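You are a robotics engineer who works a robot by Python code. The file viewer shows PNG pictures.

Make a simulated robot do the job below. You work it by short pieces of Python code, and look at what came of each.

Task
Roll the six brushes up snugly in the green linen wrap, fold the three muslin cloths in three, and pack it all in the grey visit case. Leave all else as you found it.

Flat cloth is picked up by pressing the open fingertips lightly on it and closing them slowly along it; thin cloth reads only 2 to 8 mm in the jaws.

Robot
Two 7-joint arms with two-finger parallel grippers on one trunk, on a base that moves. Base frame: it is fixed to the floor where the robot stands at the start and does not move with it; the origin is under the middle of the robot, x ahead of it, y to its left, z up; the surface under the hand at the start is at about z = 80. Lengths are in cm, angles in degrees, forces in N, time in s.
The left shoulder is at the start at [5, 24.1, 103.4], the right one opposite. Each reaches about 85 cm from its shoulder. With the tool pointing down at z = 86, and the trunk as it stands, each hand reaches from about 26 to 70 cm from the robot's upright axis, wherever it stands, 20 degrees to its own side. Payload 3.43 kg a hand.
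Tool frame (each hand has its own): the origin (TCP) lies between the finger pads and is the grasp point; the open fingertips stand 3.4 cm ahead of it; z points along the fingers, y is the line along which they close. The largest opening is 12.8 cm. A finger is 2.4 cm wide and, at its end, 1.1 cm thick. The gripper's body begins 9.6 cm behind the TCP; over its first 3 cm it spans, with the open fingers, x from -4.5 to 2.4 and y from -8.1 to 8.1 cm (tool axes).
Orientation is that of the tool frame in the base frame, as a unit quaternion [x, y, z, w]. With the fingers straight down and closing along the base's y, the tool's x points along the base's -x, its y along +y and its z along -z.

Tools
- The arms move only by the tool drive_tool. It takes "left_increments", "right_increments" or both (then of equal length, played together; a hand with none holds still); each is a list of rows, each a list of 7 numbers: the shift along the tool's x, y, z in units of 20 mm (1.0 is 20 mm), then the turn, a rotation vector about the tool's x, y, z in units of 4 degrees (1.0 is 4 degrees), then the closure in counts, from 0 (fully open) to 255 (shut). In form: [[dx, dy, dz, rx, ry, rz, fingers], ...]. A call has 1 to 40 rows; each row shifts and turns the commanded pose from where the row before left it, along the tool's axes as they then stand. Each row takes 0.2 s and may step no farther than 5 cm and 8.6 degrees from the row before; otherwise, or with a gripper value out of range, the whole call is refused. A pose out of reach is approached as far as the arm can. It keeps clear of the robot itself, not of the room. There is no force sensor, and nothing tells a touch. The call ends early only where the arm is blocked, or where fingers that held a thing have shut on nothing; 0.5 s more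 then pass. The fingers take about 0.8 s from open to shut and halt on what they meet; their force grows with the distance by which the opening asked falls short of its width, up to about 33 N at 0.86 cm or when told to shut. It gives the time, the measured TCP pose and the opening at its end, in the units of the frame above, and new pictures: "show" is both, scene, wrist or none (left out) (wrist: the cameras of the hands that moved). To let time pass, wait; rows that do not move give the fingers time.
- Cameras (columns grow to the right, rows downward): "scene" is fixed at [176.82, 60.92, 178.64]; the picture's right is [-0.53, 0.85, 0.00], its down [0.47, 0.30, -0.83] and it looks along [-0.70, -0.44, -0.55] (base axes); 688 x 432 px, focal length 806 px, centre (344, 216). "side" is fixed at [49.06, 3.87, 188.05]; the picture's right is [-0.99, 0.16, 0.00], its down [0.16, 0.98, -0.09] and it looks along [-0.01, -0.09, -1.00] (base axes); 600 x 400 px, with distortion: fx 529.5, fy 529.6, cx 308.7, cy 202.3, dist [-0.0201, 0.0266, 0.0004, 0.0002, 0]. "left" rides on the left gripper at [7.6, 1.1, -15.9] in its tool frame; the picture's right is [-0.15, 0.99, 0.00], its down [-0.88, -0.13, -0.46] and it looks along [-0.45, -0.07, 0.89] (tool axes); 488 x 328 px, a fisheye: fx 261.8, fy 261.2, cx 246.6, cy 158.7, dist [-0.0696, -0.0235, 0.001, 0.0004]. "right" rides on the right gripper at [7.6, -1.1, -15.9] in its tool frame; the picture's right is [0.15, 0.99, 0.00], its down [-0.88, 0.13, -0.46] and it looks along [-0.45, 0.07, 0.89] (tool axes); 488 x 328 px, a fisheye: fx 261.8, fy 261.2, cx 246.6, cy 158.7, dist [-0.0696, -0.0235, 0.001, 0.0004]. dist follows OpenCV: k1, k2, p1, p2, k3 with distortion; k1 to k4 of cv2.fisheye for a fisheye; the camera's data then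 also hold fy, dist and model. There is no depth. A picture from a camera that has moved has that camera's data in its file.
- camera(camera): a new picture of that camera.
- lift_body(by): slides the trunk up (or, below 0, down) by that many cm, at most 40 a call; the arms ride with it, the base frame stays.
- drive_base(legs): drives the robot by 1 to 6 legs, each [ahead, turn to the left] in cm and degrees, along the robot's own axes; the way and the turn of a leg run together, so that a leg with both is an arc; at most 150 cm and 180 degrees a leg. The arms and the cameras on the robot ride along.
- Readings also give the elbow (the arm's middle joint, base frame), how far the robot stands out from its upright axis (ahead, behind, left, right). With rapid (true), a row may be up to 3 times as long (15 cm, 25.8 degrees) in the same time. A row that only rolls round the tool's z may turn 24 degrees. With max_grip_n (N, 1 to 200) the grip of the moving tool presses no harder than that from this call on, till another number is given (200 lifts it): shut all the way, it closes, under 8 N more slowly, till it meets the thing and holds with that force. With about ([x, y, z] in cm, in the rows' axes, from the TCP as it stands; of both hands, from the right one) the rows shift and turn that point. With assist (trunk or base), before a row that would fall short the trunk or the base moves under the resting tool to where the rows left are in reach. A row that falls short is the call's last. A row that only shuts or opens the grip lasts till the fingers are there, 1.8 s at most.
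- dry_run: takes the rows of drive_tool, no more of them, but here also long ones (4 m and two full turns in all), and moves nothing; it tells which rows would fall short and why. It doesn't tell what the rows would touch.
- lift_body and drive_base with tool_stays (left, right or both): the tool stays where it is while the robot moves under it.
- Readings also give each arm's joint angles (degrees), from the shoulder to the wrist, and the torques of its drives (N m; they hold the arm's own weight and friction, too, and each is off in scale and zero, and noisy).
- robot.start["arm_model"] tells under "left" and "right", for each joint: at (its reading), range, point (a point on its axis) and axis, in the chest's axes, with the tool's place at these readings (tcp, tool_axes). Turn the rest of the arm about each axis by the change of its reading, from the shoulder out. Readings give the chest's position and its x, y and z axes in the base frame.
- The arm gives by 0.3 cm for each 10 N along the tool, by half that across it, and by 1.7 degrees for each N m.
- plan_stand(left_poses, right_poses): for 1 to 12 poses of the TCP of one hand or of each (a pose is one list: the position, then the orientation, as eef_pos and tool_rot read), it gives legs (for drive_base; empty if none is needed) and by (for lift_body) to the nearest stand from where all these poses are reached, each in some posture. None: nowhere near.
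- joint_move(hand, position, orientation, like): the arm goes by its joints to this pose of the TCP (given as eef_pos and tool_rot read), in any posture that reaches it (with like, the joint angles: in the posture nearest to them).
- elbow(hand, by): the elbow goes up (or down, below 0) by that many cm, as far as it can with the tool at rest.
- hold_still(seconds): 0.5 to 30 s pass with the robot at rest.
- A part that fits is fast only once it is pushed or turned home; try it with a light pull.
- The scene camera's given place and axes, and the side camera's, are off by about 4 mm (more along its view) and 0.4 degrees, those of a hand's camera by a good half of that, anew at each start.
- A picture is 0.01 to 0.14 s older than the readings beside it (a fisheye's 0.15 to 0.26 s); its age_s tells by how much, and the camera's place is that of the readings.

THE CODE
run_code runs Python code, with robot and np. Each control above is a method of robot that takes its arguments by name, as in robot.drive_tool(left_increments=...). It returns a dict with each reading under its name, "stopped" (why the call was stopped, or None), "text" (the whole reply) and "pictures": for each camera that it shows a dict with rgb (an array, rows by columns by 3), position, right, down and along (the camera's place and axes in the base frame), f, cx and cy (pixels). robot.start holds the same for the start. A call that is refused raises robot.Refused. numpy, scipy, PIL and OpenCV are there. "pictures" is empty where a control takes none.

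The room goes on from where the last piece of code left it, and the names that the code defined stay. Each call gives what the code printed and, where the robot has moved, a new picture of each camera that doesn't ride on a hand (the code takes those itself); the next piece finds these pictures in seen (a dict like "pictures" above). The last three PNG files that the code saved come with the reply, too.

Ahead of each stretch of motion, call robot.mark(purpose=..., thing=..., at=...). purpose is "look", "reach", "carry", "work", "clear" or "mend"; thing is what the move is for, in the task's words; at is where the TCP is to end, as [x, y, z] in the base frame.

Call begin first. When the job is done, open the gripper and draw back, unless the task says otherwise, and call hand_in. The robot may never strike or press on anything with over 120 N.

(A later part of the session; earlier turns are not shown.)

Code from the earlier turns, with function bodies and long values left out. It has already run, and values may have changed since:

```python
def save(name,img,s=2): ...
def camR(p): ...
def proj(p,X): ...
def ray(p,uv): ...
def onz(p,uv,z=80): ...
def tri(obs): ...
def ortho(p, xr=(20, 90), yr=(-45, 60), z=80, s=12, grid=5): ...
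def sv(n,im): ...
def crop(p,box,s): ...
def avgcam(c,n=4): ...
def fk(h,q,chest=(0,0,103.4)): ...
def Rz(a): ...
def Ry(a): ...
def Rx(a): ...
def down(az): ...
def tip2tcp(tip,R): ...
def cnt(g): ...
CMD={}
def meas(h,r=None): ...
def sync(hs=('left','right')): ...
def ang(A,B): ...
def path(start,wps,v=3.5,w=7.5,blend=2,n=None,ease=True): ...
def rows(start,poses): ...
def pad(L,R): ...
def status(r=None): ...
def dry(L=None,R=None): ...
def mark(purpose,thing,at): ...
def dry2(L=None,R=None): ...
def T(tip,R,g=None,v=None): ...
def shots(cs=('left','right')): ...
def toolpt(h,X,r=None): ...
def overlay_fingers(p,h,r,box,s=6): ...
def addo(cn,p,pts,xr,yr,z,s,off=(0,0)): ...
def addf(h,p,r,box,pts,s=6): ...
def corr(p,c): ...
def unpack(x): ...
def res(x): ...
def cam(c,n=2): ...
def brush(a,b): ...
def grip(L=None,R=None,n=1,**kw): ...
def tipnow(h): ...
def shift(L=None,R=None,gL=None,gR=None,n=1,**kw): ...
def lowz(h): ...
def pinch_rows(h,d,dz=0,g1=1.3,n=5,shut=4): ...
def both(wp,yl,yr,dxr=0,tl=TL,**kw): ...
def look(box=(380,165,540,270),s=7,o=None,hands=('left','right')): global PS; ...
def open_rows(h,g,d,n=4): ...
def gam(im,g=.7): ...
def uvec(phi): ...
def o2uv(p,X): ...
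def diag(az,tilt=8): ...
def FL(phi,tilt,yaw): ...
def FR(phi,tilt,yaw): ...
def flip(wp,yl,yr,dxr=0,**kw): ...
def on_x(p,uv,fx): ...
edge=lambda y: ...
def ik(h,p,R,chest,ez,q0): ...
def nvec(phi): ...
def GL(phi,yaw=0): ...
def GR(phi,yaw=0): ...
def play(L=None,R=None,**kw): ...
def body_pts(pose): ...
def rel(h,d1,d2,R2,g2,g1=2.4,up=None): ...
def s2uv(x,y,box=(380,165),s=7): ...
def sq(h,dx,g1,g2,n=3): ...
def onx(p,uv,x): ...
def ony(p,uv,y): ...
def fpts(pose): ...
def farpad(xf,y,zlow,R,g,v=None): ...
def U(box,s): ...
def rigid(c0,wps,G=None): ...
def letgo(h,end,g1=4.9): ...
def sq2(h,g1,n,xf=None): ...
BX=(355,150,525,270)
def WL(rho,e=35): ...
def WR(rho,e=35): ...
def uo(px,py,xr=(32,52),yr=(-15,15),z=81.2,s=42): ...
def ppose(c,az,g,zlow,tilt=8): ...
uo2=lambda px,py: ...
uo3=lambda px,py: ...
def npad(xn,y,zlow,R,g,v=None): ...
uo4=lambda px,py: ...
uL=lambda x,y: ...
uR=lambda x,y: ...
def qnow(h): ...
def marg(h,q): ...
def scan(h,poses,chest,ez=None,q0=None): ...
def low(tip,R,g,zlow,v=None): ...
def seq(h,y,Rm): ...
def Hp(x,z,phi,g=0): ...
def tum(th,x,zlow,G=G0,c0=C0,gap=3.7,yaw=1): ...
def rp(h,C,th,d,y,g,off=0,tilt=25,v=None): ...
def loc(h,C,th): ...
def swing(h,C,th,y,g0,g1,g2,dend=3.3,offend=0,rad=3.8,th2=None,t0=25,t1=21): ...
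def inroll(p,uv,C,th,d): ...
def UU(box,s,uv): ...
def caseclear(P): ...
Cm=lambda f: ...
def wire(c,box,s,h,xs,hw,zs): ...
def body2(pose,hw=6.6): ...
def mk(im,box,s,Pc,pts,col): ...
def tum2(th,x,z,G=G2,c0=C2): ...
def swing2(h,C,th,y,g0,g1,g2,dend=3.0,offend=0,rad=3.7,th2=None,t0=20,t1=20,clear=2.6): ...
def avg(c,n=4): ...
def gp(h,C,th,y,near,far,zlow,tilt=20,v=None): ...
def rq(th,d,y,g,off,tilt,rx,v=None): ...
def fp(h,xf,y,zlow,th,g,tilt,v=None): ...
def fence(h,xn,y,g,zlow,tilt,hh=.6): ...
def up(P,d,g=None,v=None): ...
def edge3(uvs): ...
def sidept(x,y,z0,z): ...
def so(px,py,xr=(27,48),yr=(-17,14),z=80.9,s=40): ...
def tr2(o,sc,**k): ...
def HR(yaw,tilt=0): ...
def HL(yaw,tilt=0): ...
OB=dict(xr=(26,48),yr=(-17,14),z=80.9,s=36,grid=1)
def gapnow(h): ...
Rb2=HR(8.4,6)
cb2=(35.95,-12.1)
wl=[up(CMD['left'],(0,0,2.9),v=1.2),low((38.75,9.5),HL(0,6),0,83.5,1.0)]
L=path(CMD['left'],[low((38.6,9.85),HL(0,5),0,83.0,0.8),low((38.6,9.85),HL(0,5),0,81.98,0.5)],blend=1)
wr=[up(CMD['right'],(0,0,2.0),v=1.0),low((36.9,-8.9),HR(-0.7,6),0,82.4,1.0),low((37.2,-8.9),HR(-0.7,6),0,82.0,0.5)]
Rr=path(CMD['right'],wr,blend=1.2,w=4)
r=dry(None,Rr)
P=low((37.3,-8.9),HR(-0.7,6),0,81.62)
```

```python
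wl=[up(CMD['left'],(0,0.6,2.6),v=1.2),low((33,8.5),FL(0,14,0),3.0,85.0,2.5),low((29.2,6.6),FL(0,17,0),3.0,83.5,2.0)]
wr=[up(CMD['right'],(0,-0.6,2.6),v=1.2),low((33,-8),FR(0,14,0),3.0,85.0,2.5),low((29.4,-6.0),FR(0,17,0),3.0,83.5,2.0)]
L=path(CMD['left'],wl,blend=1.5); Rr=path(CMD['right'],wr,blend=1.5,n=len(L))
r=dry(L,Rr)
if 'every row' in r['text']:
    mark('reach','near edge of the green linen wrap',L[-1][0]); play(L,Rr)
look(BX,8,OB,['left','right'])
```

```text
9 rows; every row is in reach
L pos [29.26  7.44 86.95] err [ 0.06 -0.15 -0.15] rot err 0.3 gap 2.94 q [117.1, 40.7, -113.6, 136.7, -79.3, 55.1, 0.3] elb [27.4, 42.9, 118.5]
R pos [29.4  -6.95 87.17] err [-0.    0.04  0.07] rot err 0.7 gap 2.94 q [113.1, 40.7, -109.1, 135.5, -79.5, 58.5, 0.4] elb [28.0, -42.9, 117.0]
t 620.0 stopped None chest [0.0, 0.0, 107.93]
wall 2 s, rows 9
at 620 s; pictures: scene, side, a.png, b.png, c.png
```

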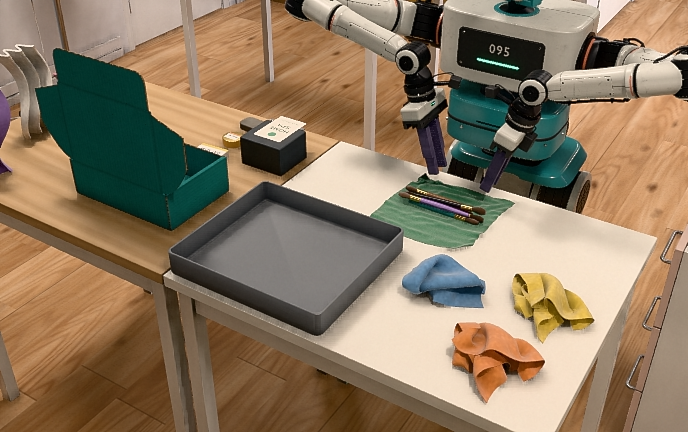

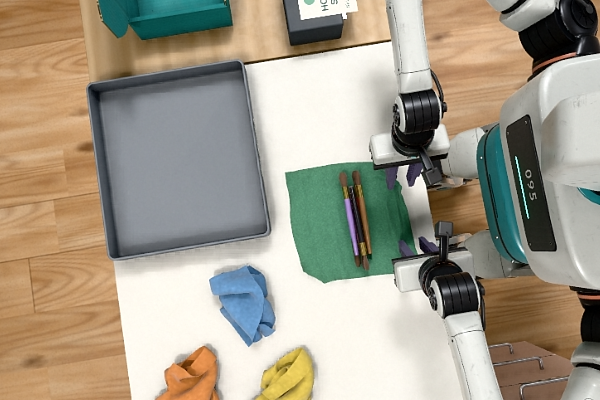

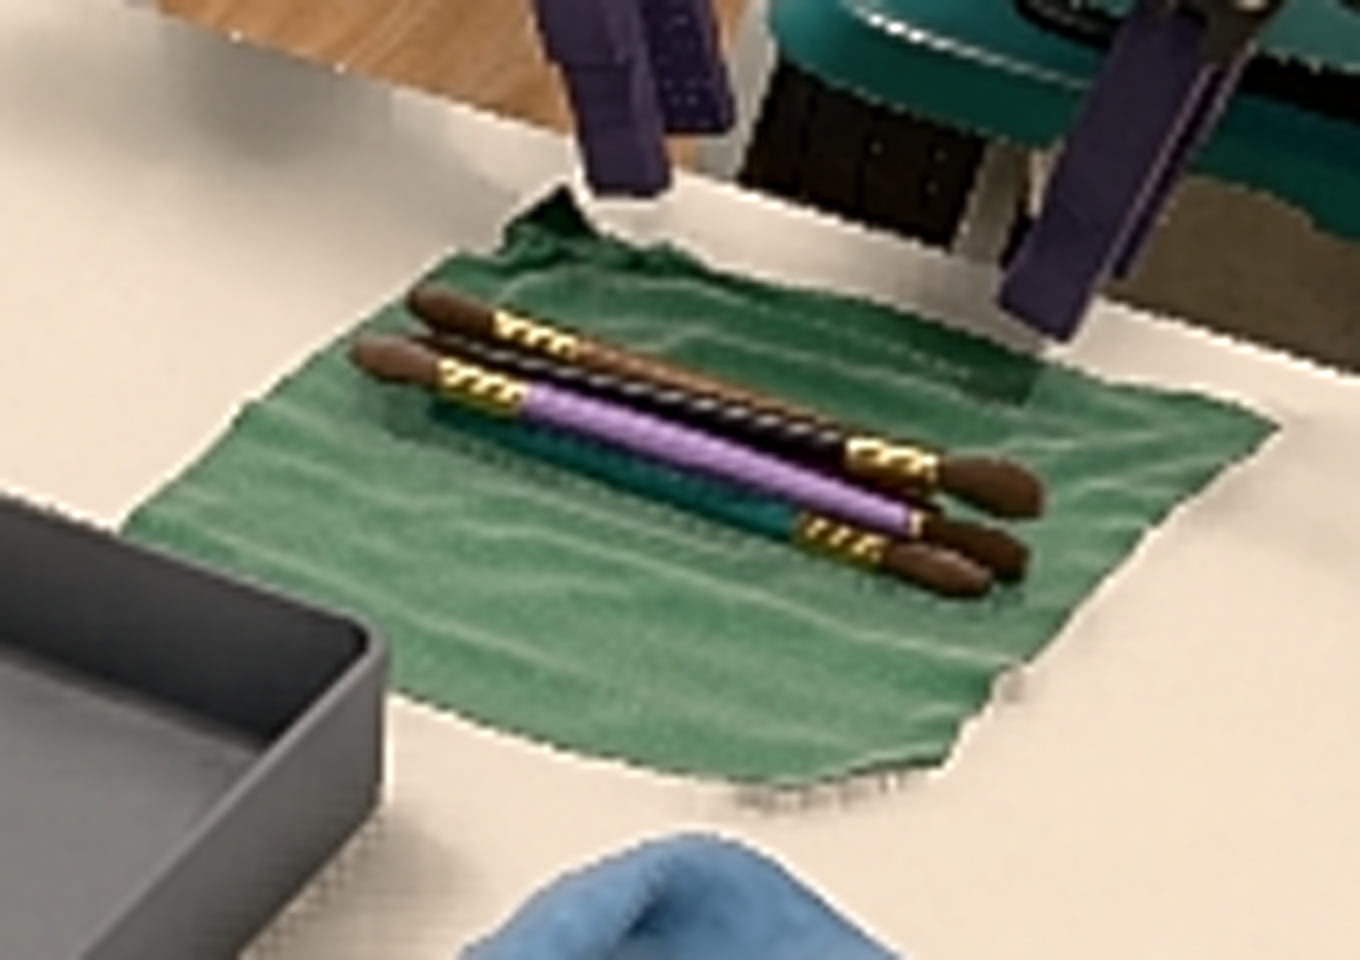

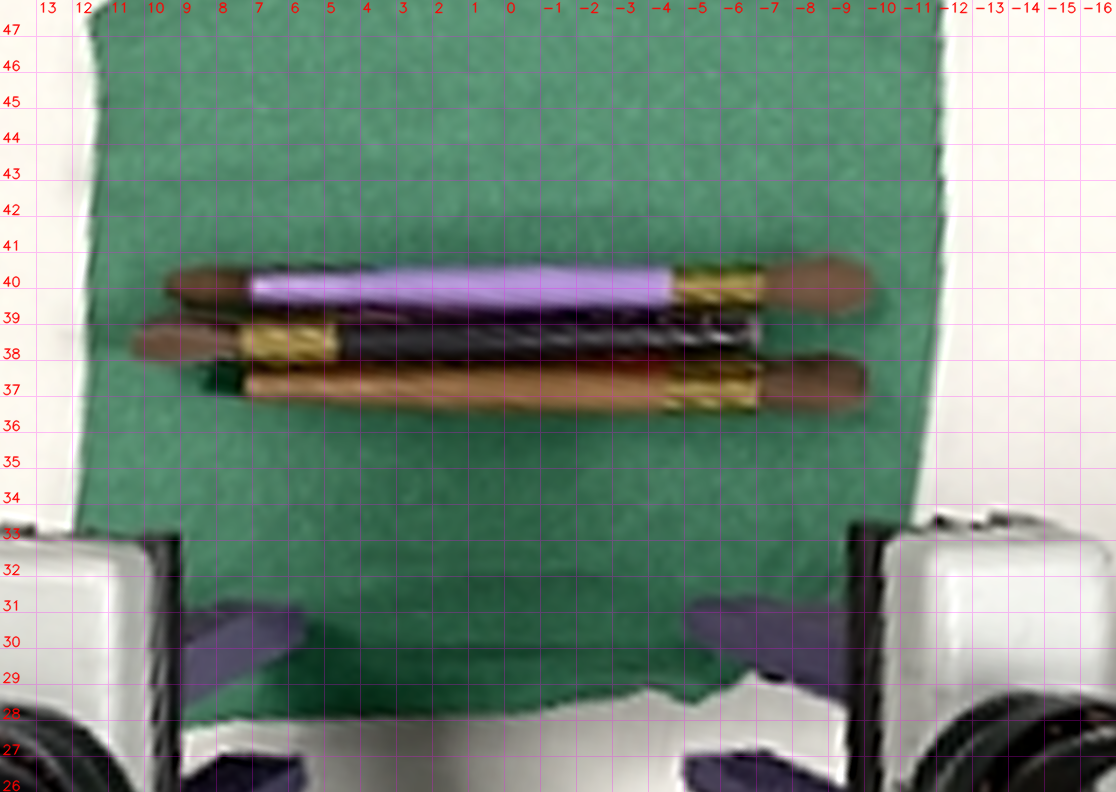

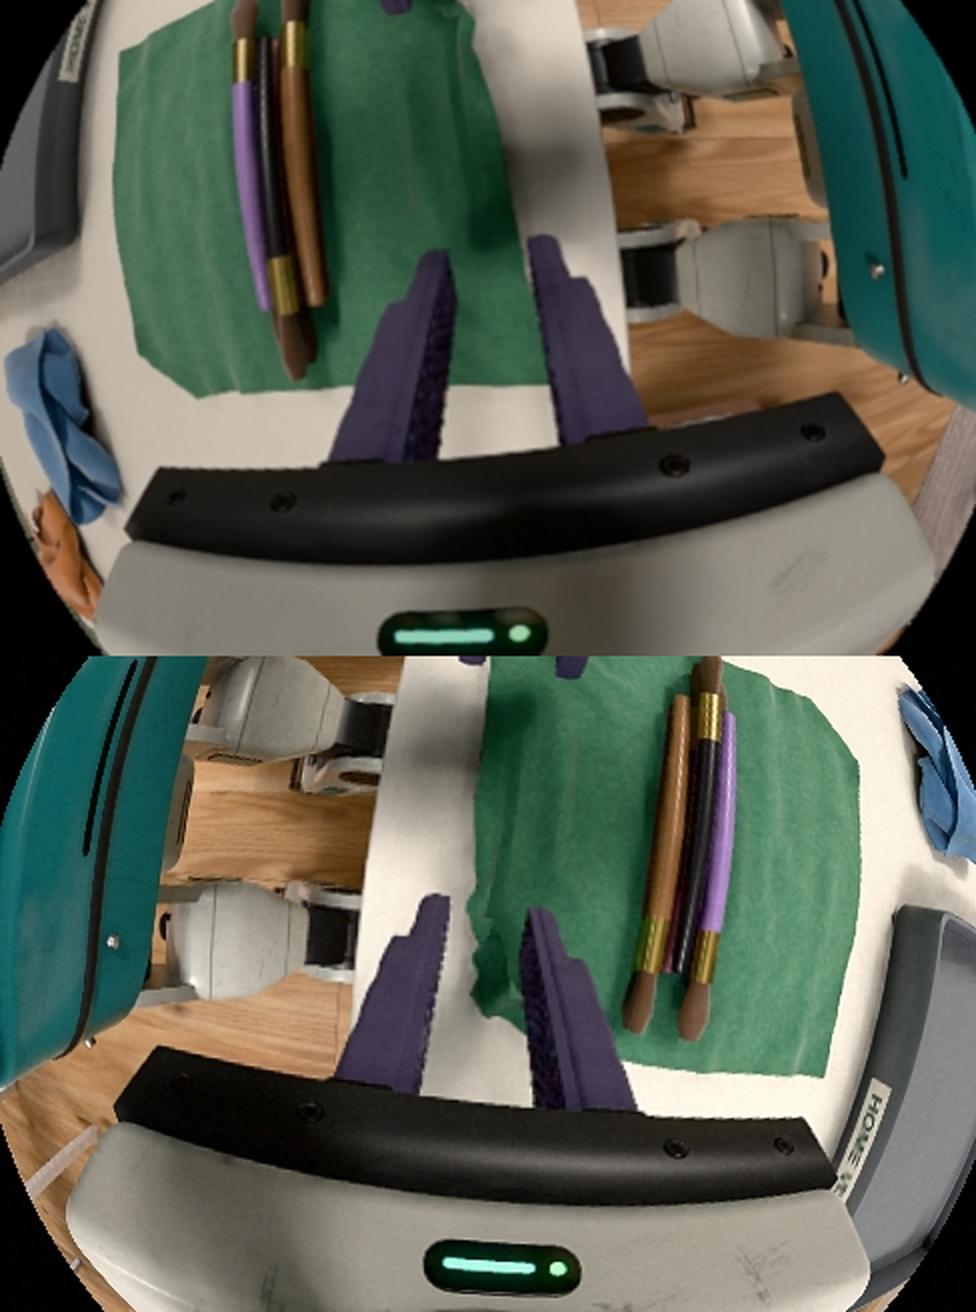

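```python
RL=FL(0,15,0); RR=FR(0,15,0)
PL=farpad(29.4,7.4,80.02,RL,2.4); PR=farpad(30.3,-6.2,79.95,RR,2.7)
L=path(CMD['left'],[up(PL,(0,0,1.0),v=1.5),PL+(0.6,)],blend=1.2); Rr=path(CMD['right'],[up(PR,(0,0,1.0),v=1.5),PR+(0.6,)],blend=1.2,n=len(L))
r=dry(L,Rr)
if 'every row' in r['text']:
    mark('reach','near edge of the green linen wrap',L[-1][0]); play(L,Rr)
    L=pinch_rows('left',(1.1,0,0),n=3,shut=3); Rr=pinch_rows('right',(1.1,0,0),n=3,shut=3)
    mark('work','near edge of the green linen wrap',L[-1][0]); play(L,Rr)
look(BX,8,None,['left','right'])
```

```text
5 rows; every row is in reach
L pos [28.29  8.15 83.69] err [ 0.09 -0.13  0.08] rot err 0.3 gap 2.44 q [113.8, 39.1, -117.6, 138.7, -88.2, 53.6, 5.6] elb [28.4, 42.3, 117.4]
R pos [28.9  -6.99 83.74] err [-0.05  0.09  0.2 ] rot err 0.6 gap 2.94 q [110.2, 37.8, -113.8, 136.0, -87.2, 55.9, 4.7] elb [29.29, -41.7, 116.1]
t 621.3 stopped None chest [-0.04, -0.0, 108.01]
wall 7 s, rows 5
L pos [29.26  8.11 83.69] err [-0.04 -0.17  0.08] rot err 0.4 gap 0.17 q [114.5, 38.4, -118.2, 136.4, -85.7, 53.4, 2.5] elb [28.5, 42.0, 117.6]
R pos [29.95 -7.05 83.75] err [-0.1   0.03  0.21] rot err 0.5 gap 0.19 q [110.0, 38.0, -113.5, 134.1, -86.0, 56.3, 2.3] elb [29.3, -41.8, 115.9]
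t 623.9 stopped None chest [-0.05, 0.0, 107.93]
wall 30 s, rows 8
at 624 s; pictures: scene, side, a.png, c.png
```

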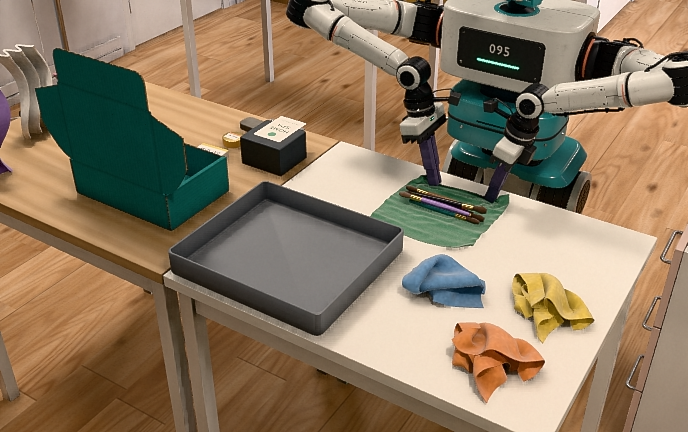

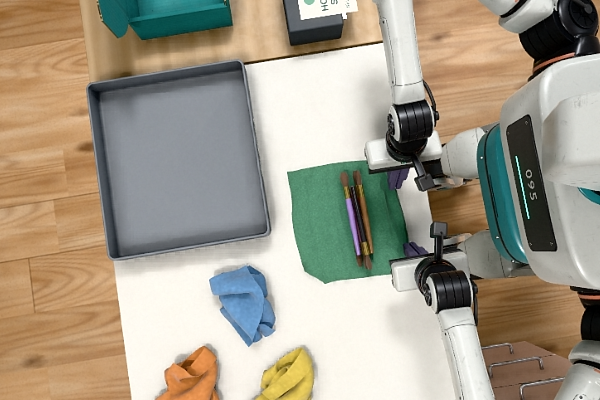

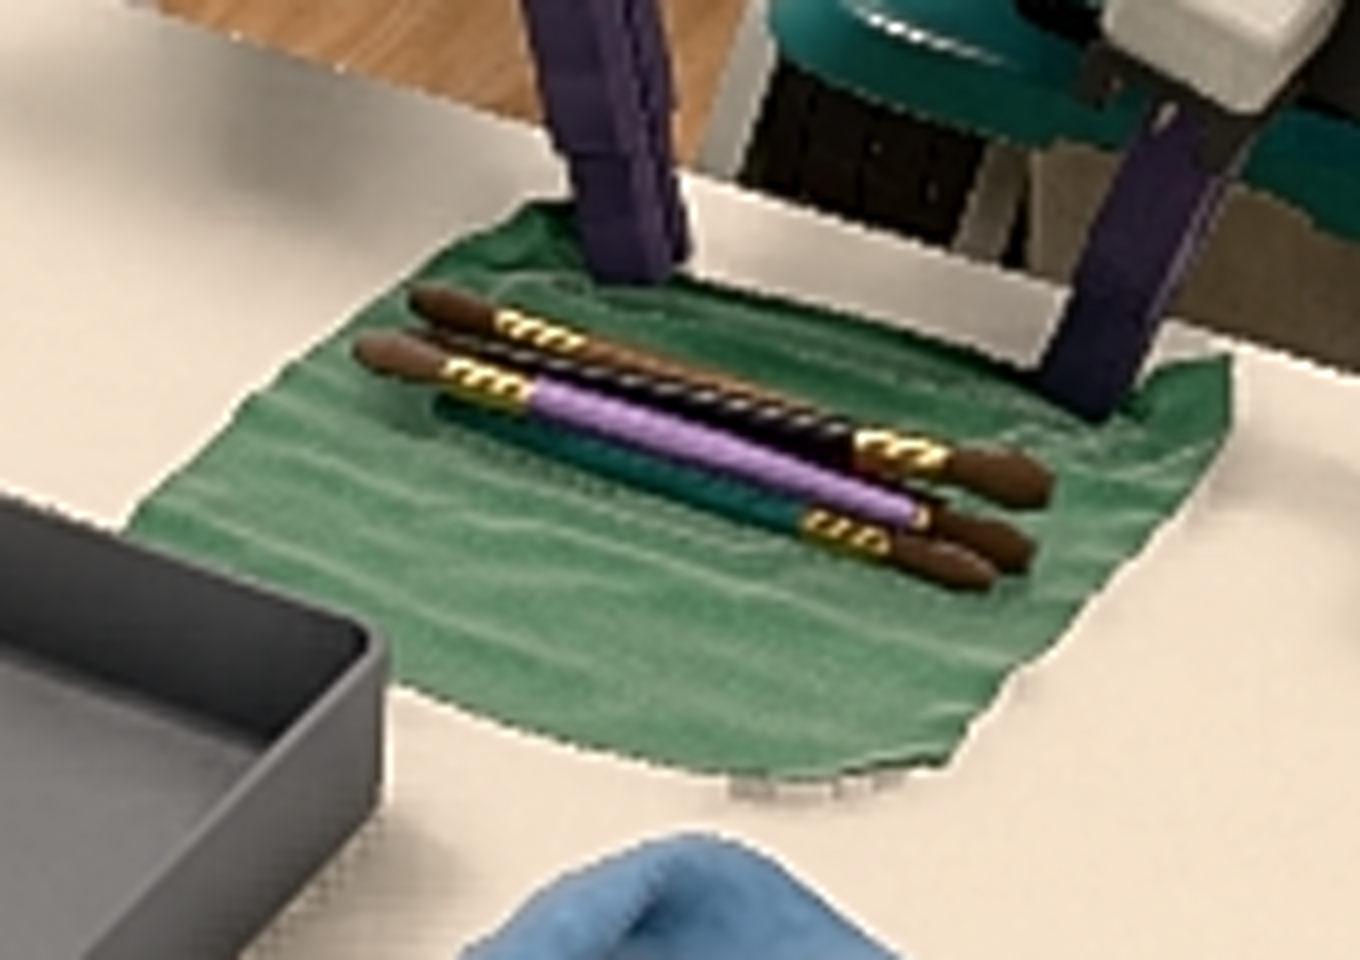

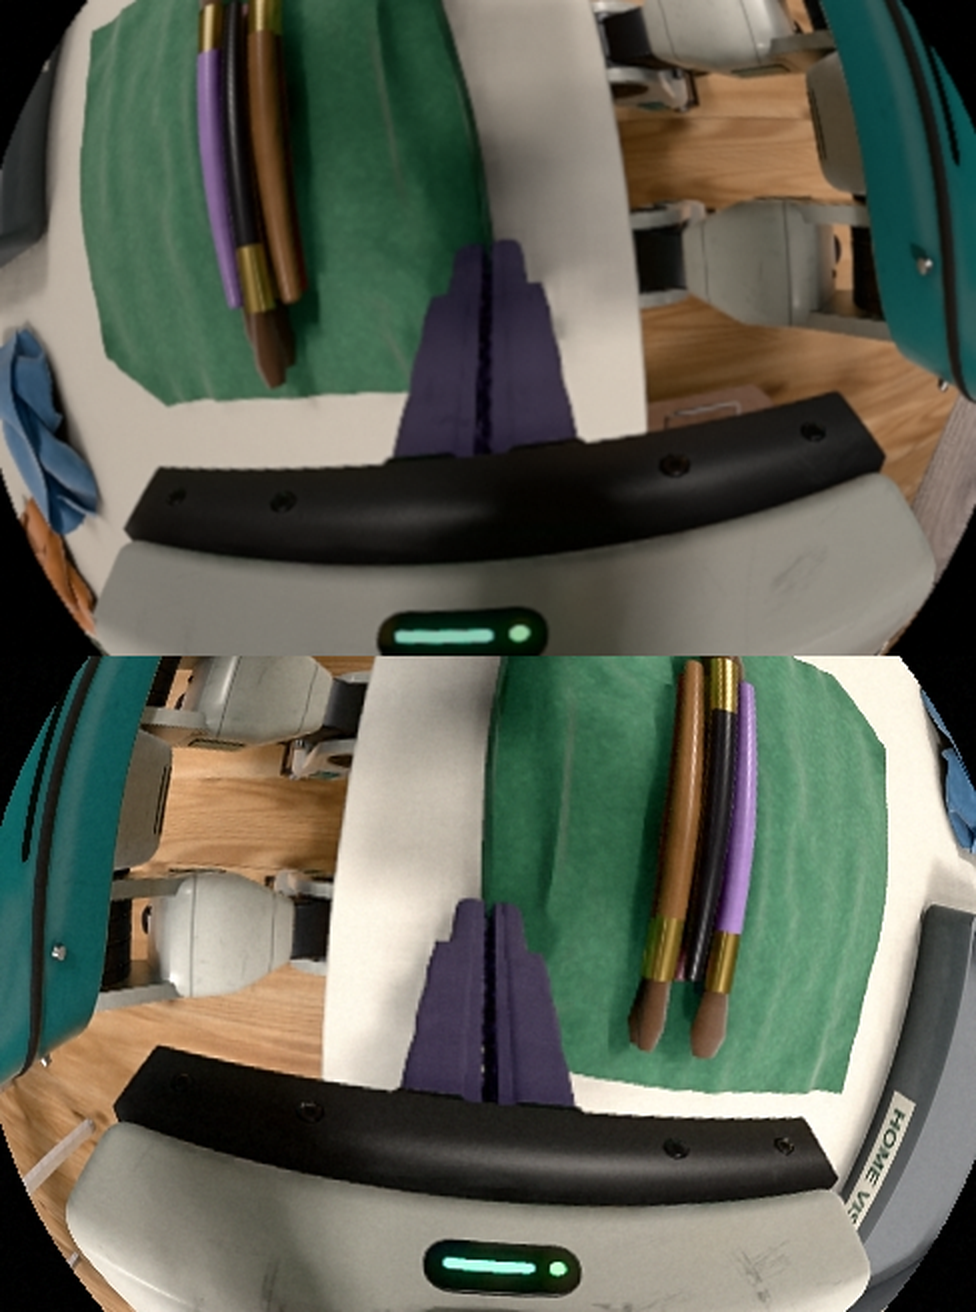

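```python
print(tipnow('left').round(2),tipnow('right').round(2))
def tw(h,x,y,z,phi,tilt,g=0,v=None): return T((x,y,z),(FL if h=='left' else FR)(phi,tilt,0),g,v)
al=[(29.9,82.4,0),(31.6,85.0,0),(34.2,86.7,8),(36.5,87.1,18),(38.7,86.5,30),(40.1,85.2,40),(40.65,83.6,45)]
ar=[(30.5,82.3,0),(32.0,84.7,0),(34.4,86.3,8),(36.5,86.7,18),(38.5,86.1,30),(39.9,84.9,40),(40.55,83.3,45)]
L=path(CMD['left'],[tw('left',x,7.4,z,p,15) for x,z,p in al],v=1.3,w=6,blend=1.5)
Rr=path(CMD['right'],[tw('right',x,-6.25,z,p,15) for x,z,p in ar],v=1.3,w=6,blend=1.5,n=len(L))
r=dry(L,Rr)
sv('b.png',ortho(avg('side',4),**dict(OB,z=82.1)))
```

```text
[29.3   7.4  80.33] [30.05 -6.2  80.26]
17 rows; every row is in reach
at 624 s; pictures: scene, side, b.png
```

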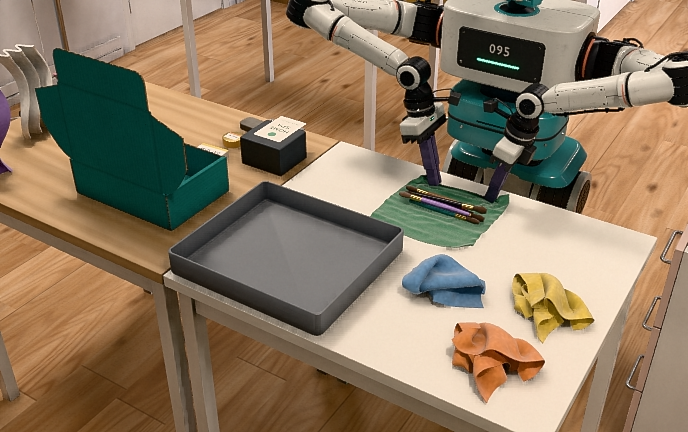

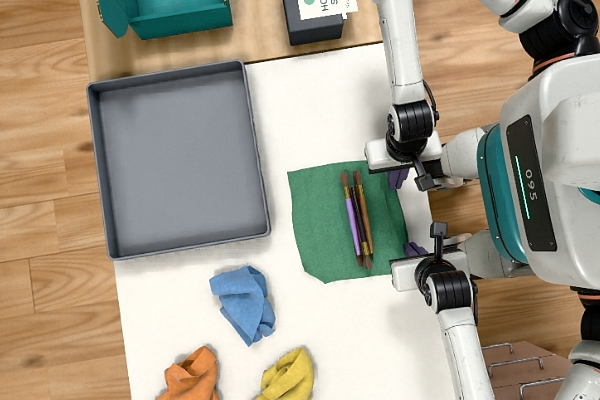

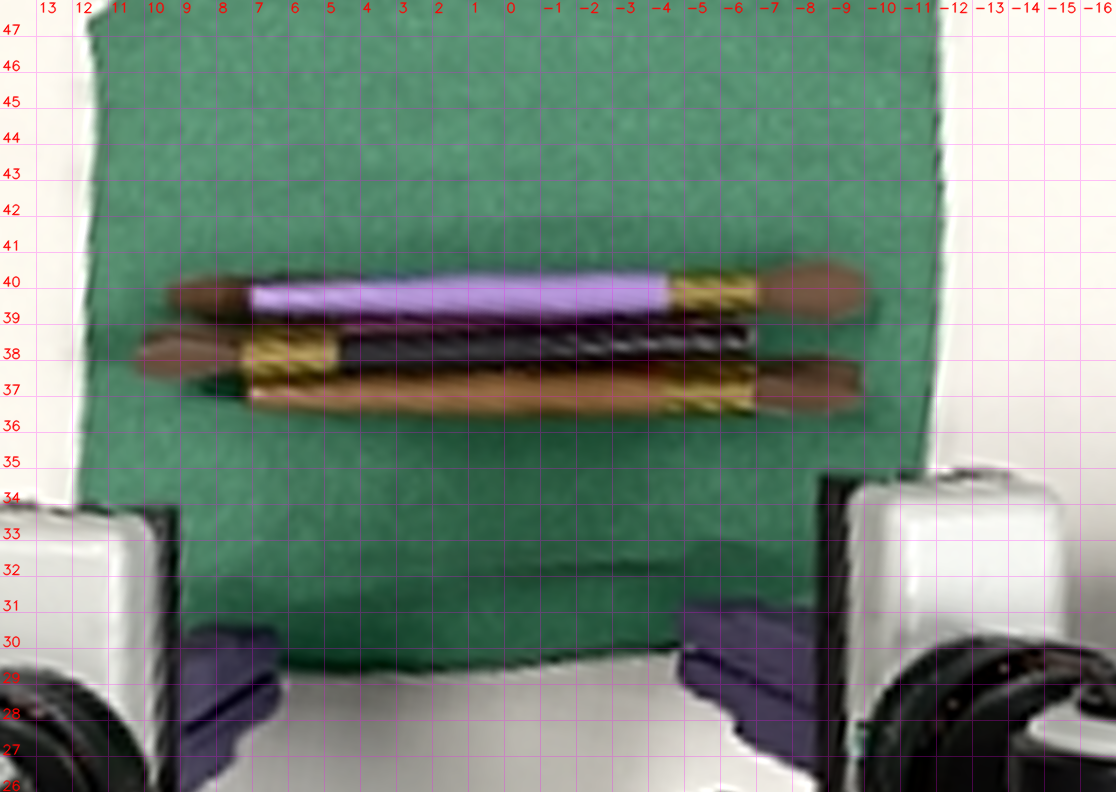

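```python
mark('work','green linen wrap',L[-1][0]); play(L,Rr)
look(BX,8,dict(OB,z=82.6),['left','right'])
```

```text
L pos [43.09  8.17 85.77] err [ 0.12 -0.11 -0.15] rot err 0.4 gap 0.17 q [92.4, 16.4, -108.7, 57.1, -38.1, 101.6, -45.5] elb [35.3, 31.0, 108.6]
R pos [42.8  -7.05 85.54] err [-0.07  0.08 -0.08] rot err 0.2 gap 0.19 q [90.6, 15.8, -105.4, 57.3, -40.3, 101.5, -43.6] elb [35.4, -30.7, 107.8]
t 627.8 stopped None chest [-0.0, -0.01, 107.97]
wall 54 s, rows 17
at 628 s; pictures: scene, side, a.png, b.png, c.png
```

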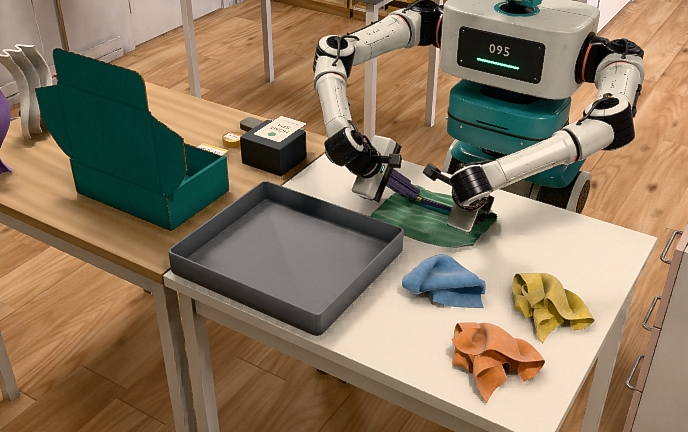

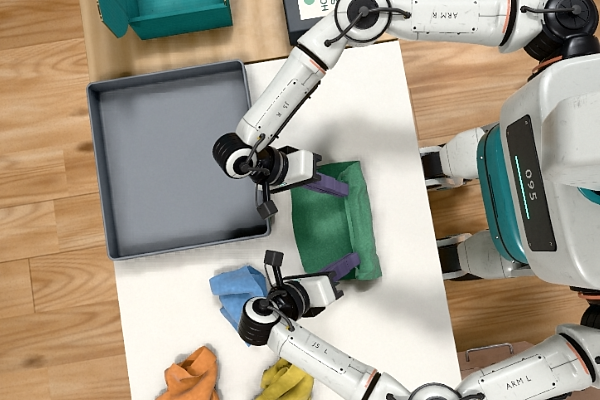

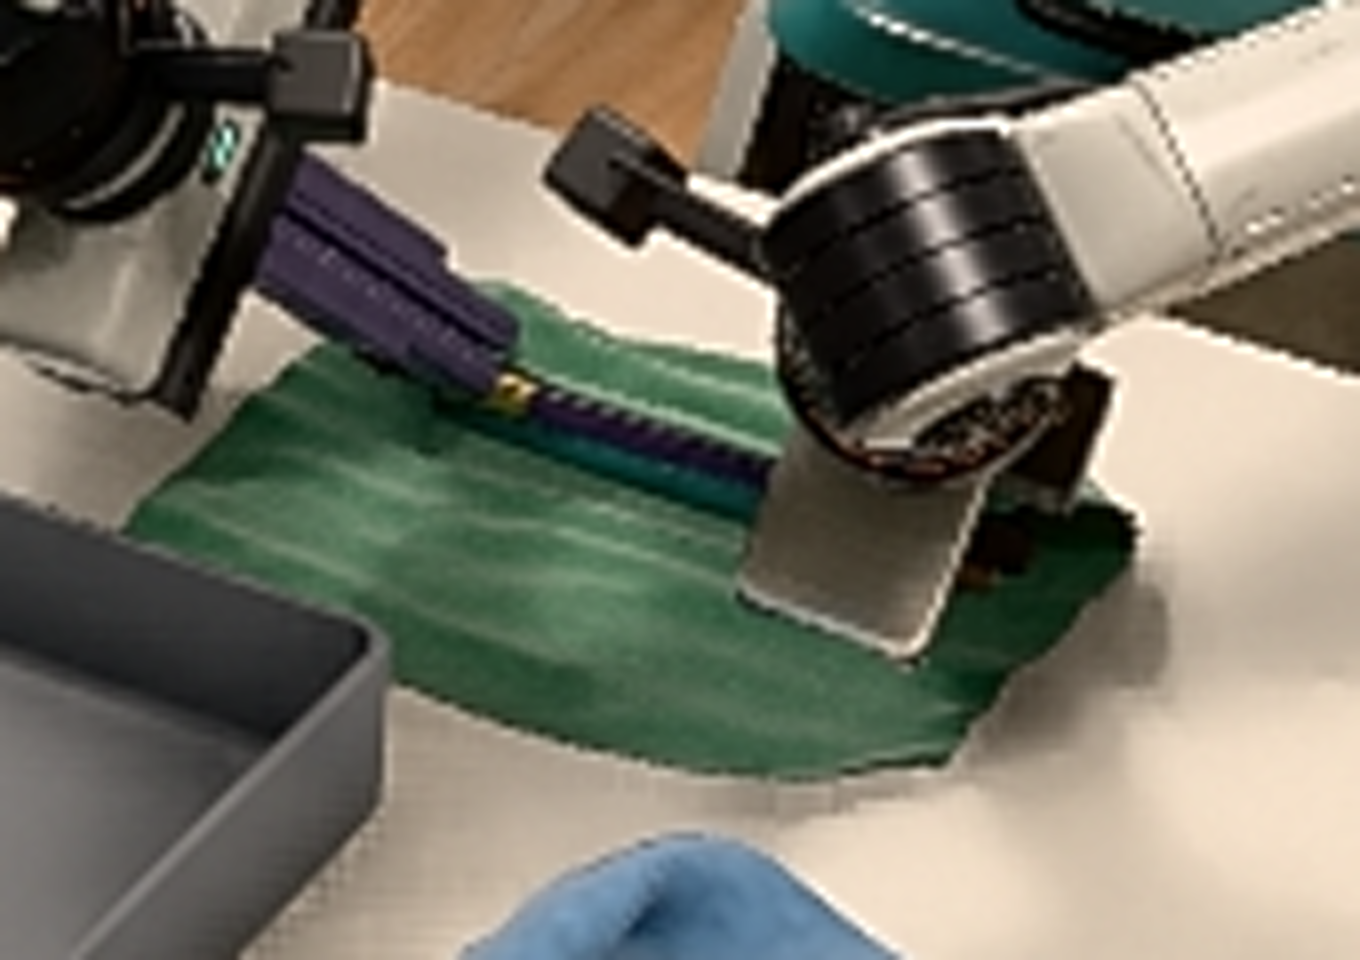

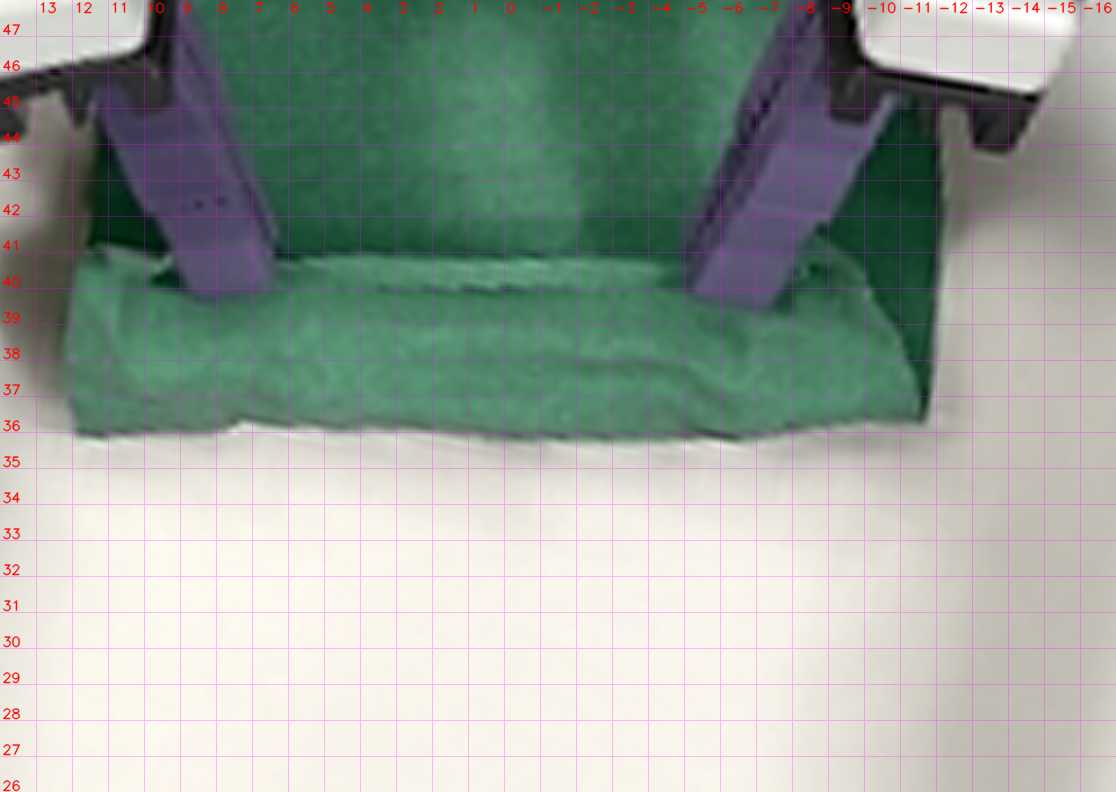

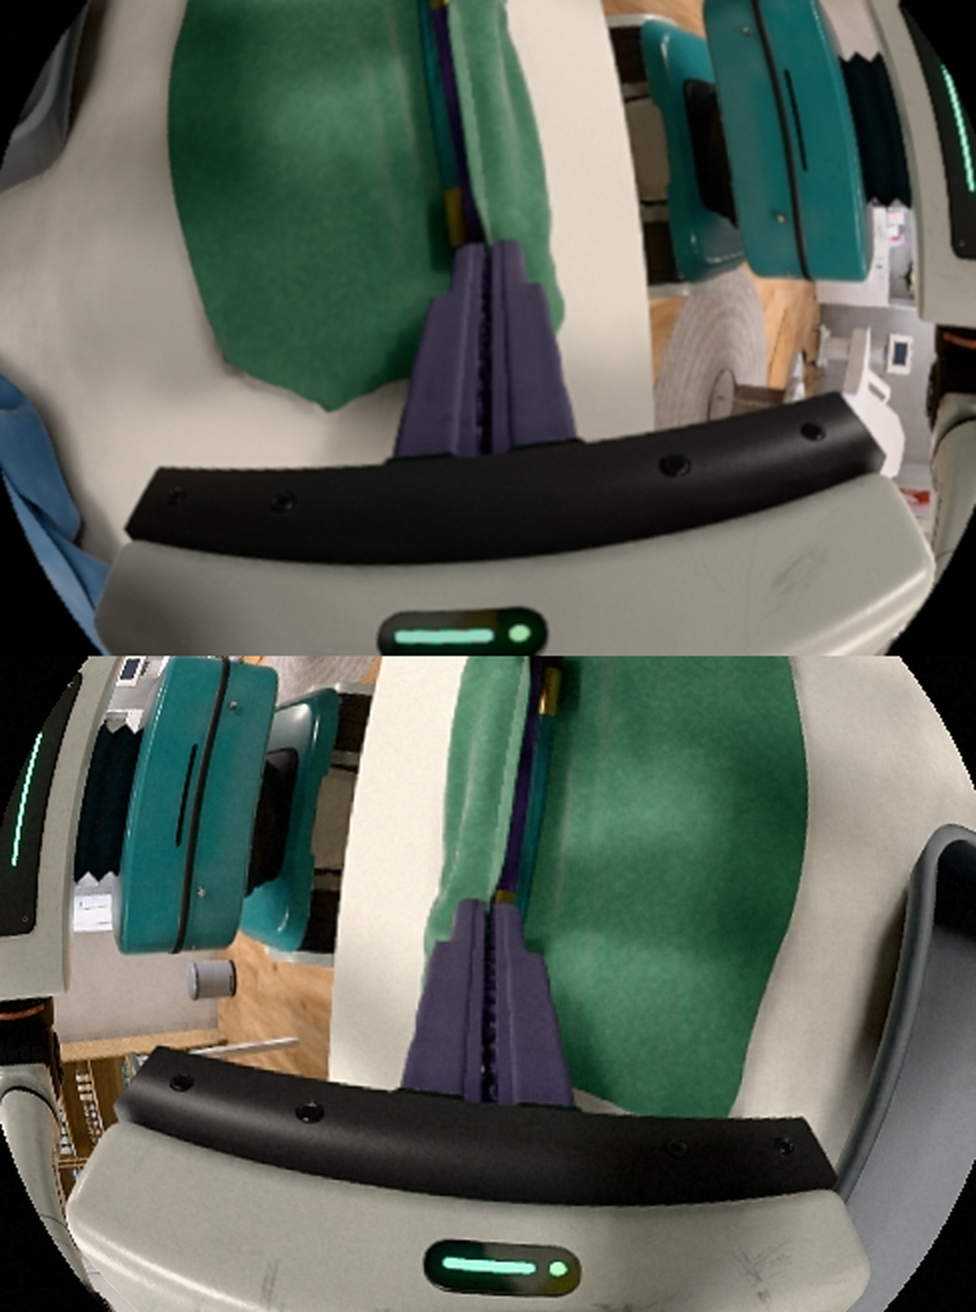

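```python
L=path(CMD['left'],[tw('left',41.05,7.4,83.3,46,15),tw('left',41.2,7.4,82.9,47,15)],v=0.35,blend=1)
Rr=path(CMD['right'],[tw('right',41.0,-6.25,83.05,46,15),tw('right',41.15,-6.25,82.65,47,15)],v=0.35,blend=1,n=len(L))
print(fpts(L[-1]).round(2)); print(caseclear(Rr[-1]))
mark('work','green linen wrap',L[-1][0]); play(L,Rr)
look(BX,8,dict(OB,z=82.6),['left','right'])
```

```text
[[41.43  6.24 83.11]
 [40.68  6.24 83.92]
 [41.43  6.24 83.11]
 [42.18  6.24 82.31]
 [40.97  8.56 82.69]
 [40.22  8.56 83.49]
 [40.97  8.56 82.69]
 [41.72  8.56 81.88]]
Traceback (most recent call last):
  File "code224", line 3, in <module>
    print(fpts(L[-1]).round(2)); print(caseclear(Rr[-1]))
                                       ~~~~~~~~~^^^^^^^^
  File "code167", line 4, in caseclear
    for q in np.vstack([body2(x),fpts(x)]):
                        ~~~~~^^^
  File "code170", line 2, in body2
    p,R=pose[:2]; return np.array([p+R@[x,y,z] for x in(-2.6,2.4) for y in(-hw,hw) for z in(-9.6,-12,-14.2)]+[p+R@[-4.5,y,z] for y in(-3,3) for z in(-9.6,-14)])
                                     ~^~~~~~~~
TypeError: unsupported operand type(s) for @: 'numpy.float64' and 'list'
at 628 s; pictures: none, as the robot has not moved
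```

```python
cc=caseclear(Rr); print(cc)
mark('work','green linen wrap',L[-1][0]); play(L,Rr)
look(BX,8,dict(OB,z=82.6),['left','right'])
```

```text
1.88
L pos [43.71  8.12 84.98] err [ 0.11 -0.16 -0.16] rot err 0.2 gap 0.17 q [90.4, 14.0, -108.7, 51.5, -37.9, 104.1, -47.5] elb [35.5, 29.8, 107.5]
R pos [43.51 -7.12 84.8 ] err [-0.04  0.01 -0.09] rot err 0.5 gap 0.19 q [88.5, 13.0, -105.4, 50.6, -39.9, 104.8, -46.0] elb [35.6, -29.2, 106.7]
t 629.0 stopped None chest [-0.0, 0.0, 107.97]
wall 22 s, rows 4
at 629 s; pictures: scene, side, a.png, b.png, c.png
```

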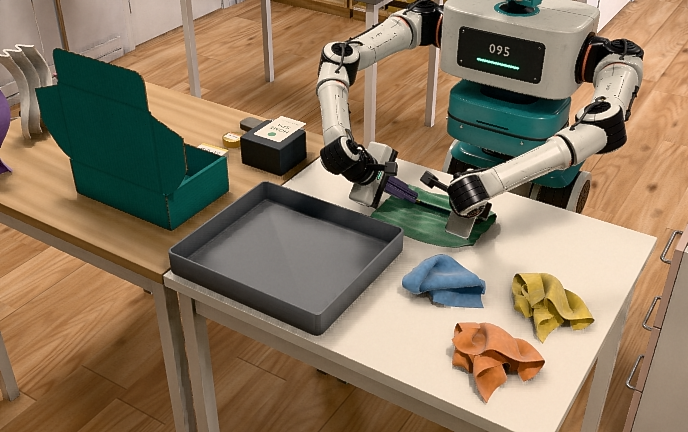

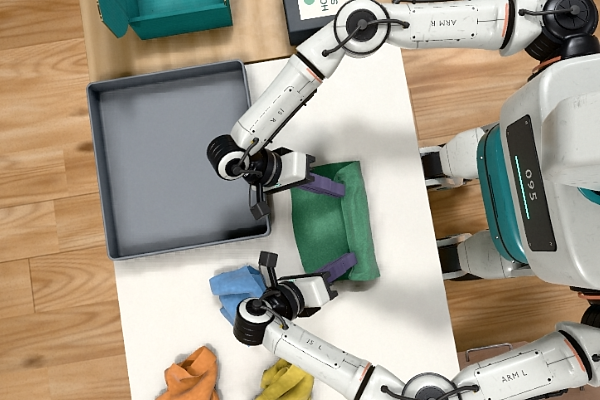

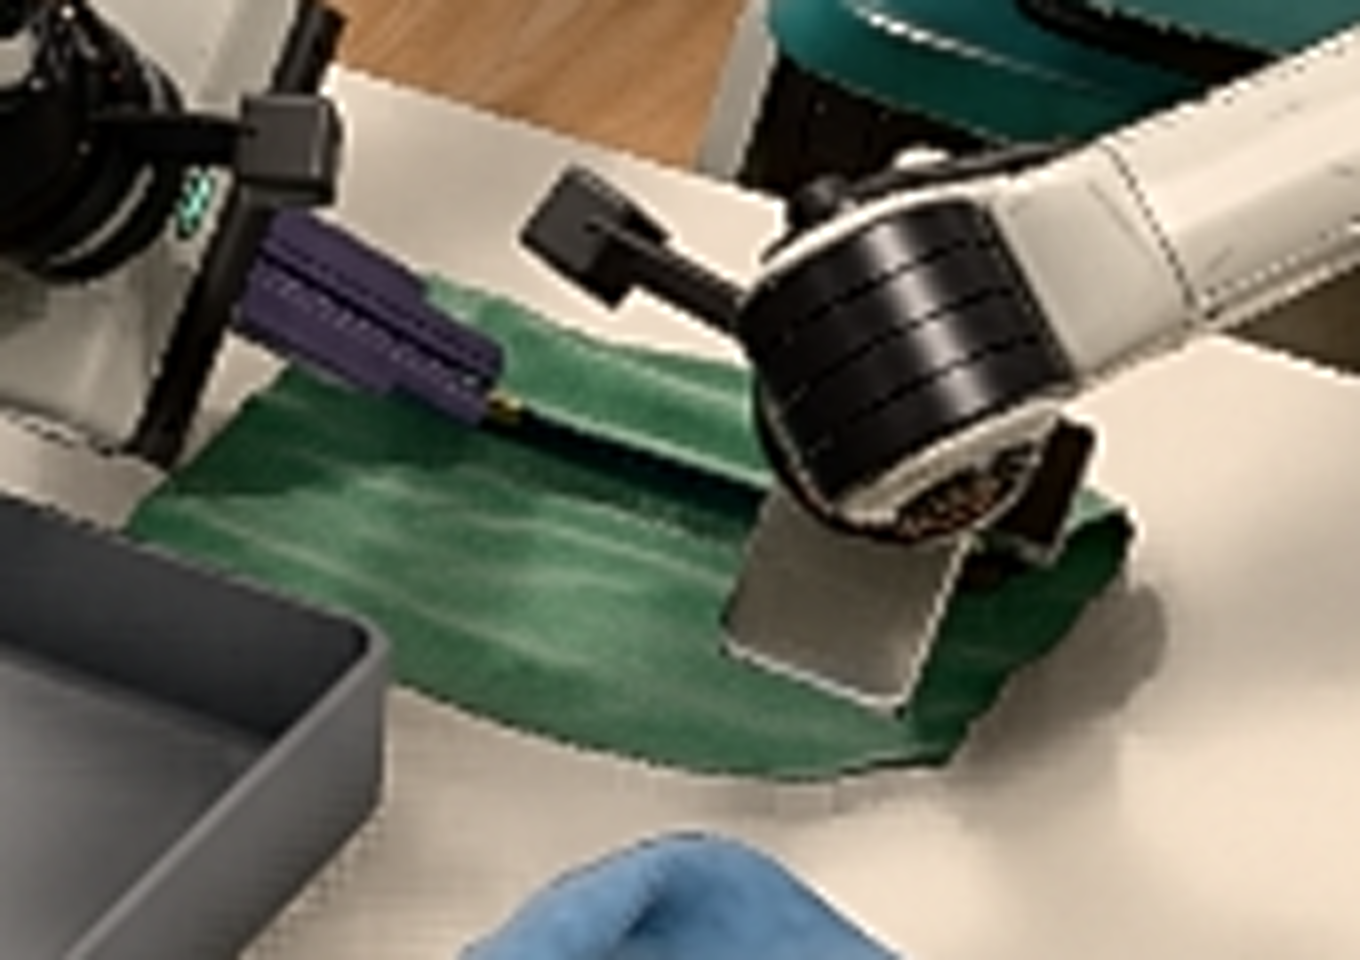

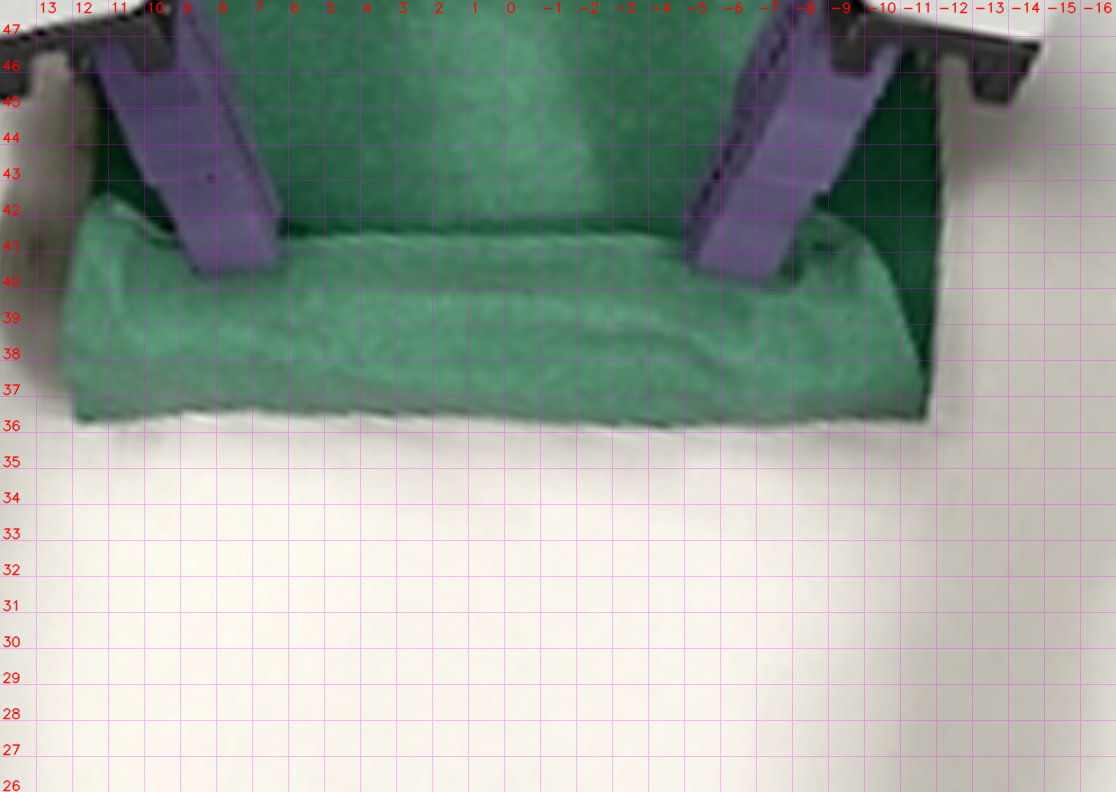

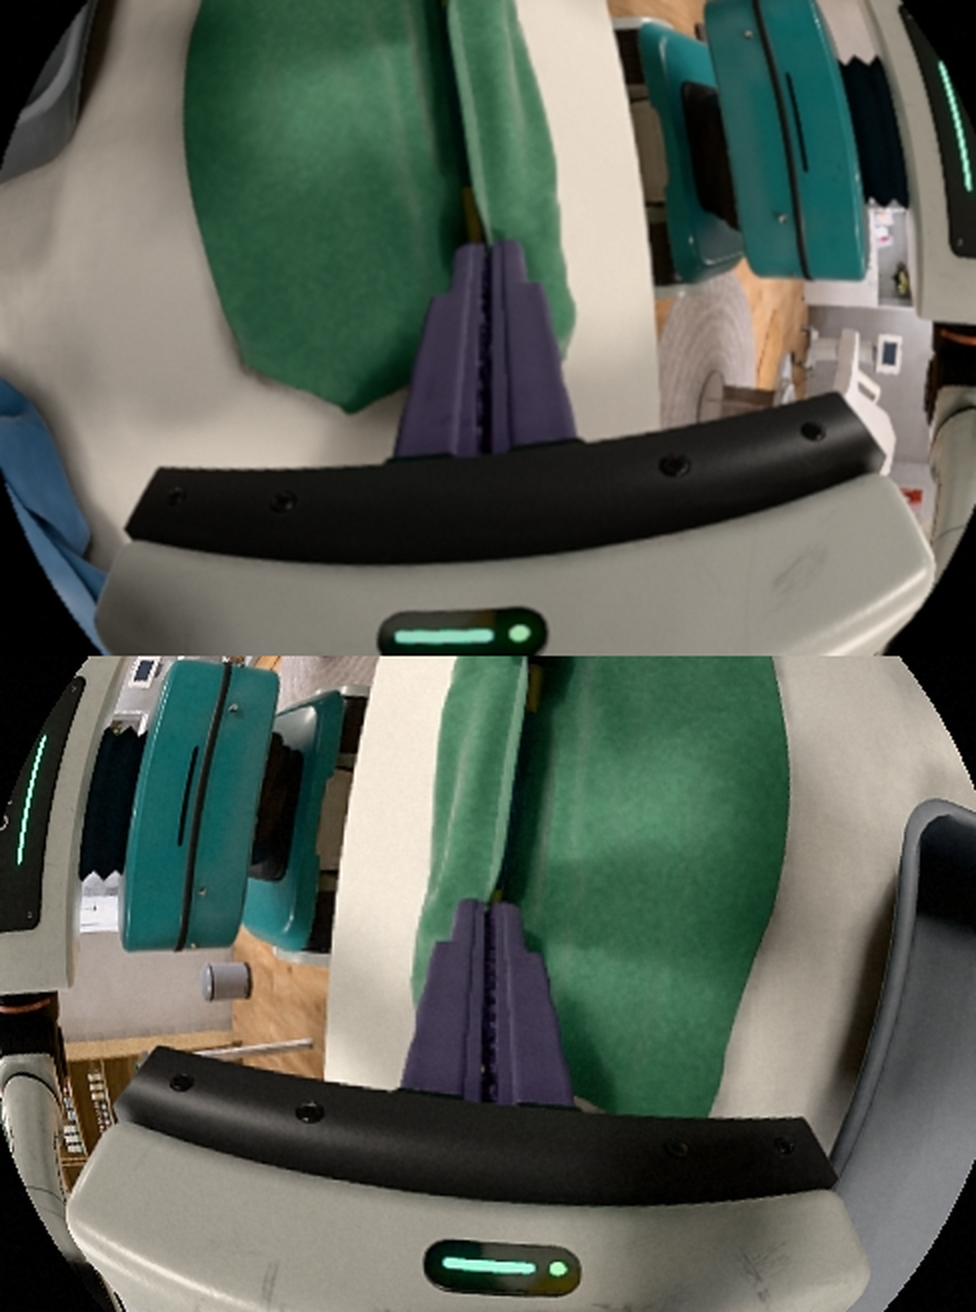

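```python
def nb(h,xn,y,zn,phi,g,tilt,v=None):
    "near finger's back: its tip's outer edge centre at (xn,y,zn)"
    Rm=(FL if h=='left' else FR)(phi,tilt,0); a=Ry(phi)@[1,0,0]
    return T(np.array([xn,y,zn])+a*(g/2+1.1),Rm,g,v)
mark('work','green linen wrap',nb('right',41.0,-5.2,81.3,3,1.5,20)[0])
play(None,[up(CMD['right'],(0,0,0.1),1.5)],quiet=True)
wr=[nb('right',40.1,-5.9,84.0,32,1.5,17,1.0),nb('right',40.7,-5.4,83.2,14,1.5,19,1.0),nb('right',41.0,-5.2,82.5,6,1.5,20,0.6),nb('right',40.95,-5.2,81.3,3,1.5,20,0.6)]
Rr=path(CMD['right'],wr,blend=1,w=6)
print(caseclear(Rr)); print(np.array([np.r_[fpts(p)[:,0].min(),fpts(p)[np.argmin(fpts(p)[:,0]),2],fpts(p)[:,2].min()] for p in Rr]).round(2))
r=dry(None,Rr)
if 'every row' in r['text']: play(None,Rr)
look(BX,8,dict(OB,z=82.6),['left','right'])
```

```text
2.59
[[39.69 83.85 81.27]
 [39.78 83.77 81.48]
 [39.9  83.68 81.69]
 [40.08 83.42 81.75]
 [40.3  83.13 81.81]
 [40.55 82.85 81.89]
 [40.8  82.39 81.79]
 [40.95 81.83 81.48]
 [40.94 81.2  80.96]
 [40.93 80.89 80.7 ]]
10 rows; every row is in reach
L pos [43.63  8.13 84.99] err [ 0.03 -0.15 -0.15] rot err 0.2 gap 0.17 q [90.4, 14.0, -108.7, 51.5, -37.9, 104.1, -47.5] elb [35.5, 29.8, 107.5]
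R pos [42.96 -6.12 85.08] err [-0.    0.24  0.69] rot err 0.7 gap 1.49 q [104.5, 34.9, -109.7, 104.3, -68.1, 59.4, -28.1] elb [30.8, -40.3, 113.9]
t 632.5 stopped None chest [-0.09, 0.01, 107.94]
wall 43 s, rows 10
at 632 s; pictures: scene, side, a.png, b.png, c.png
```

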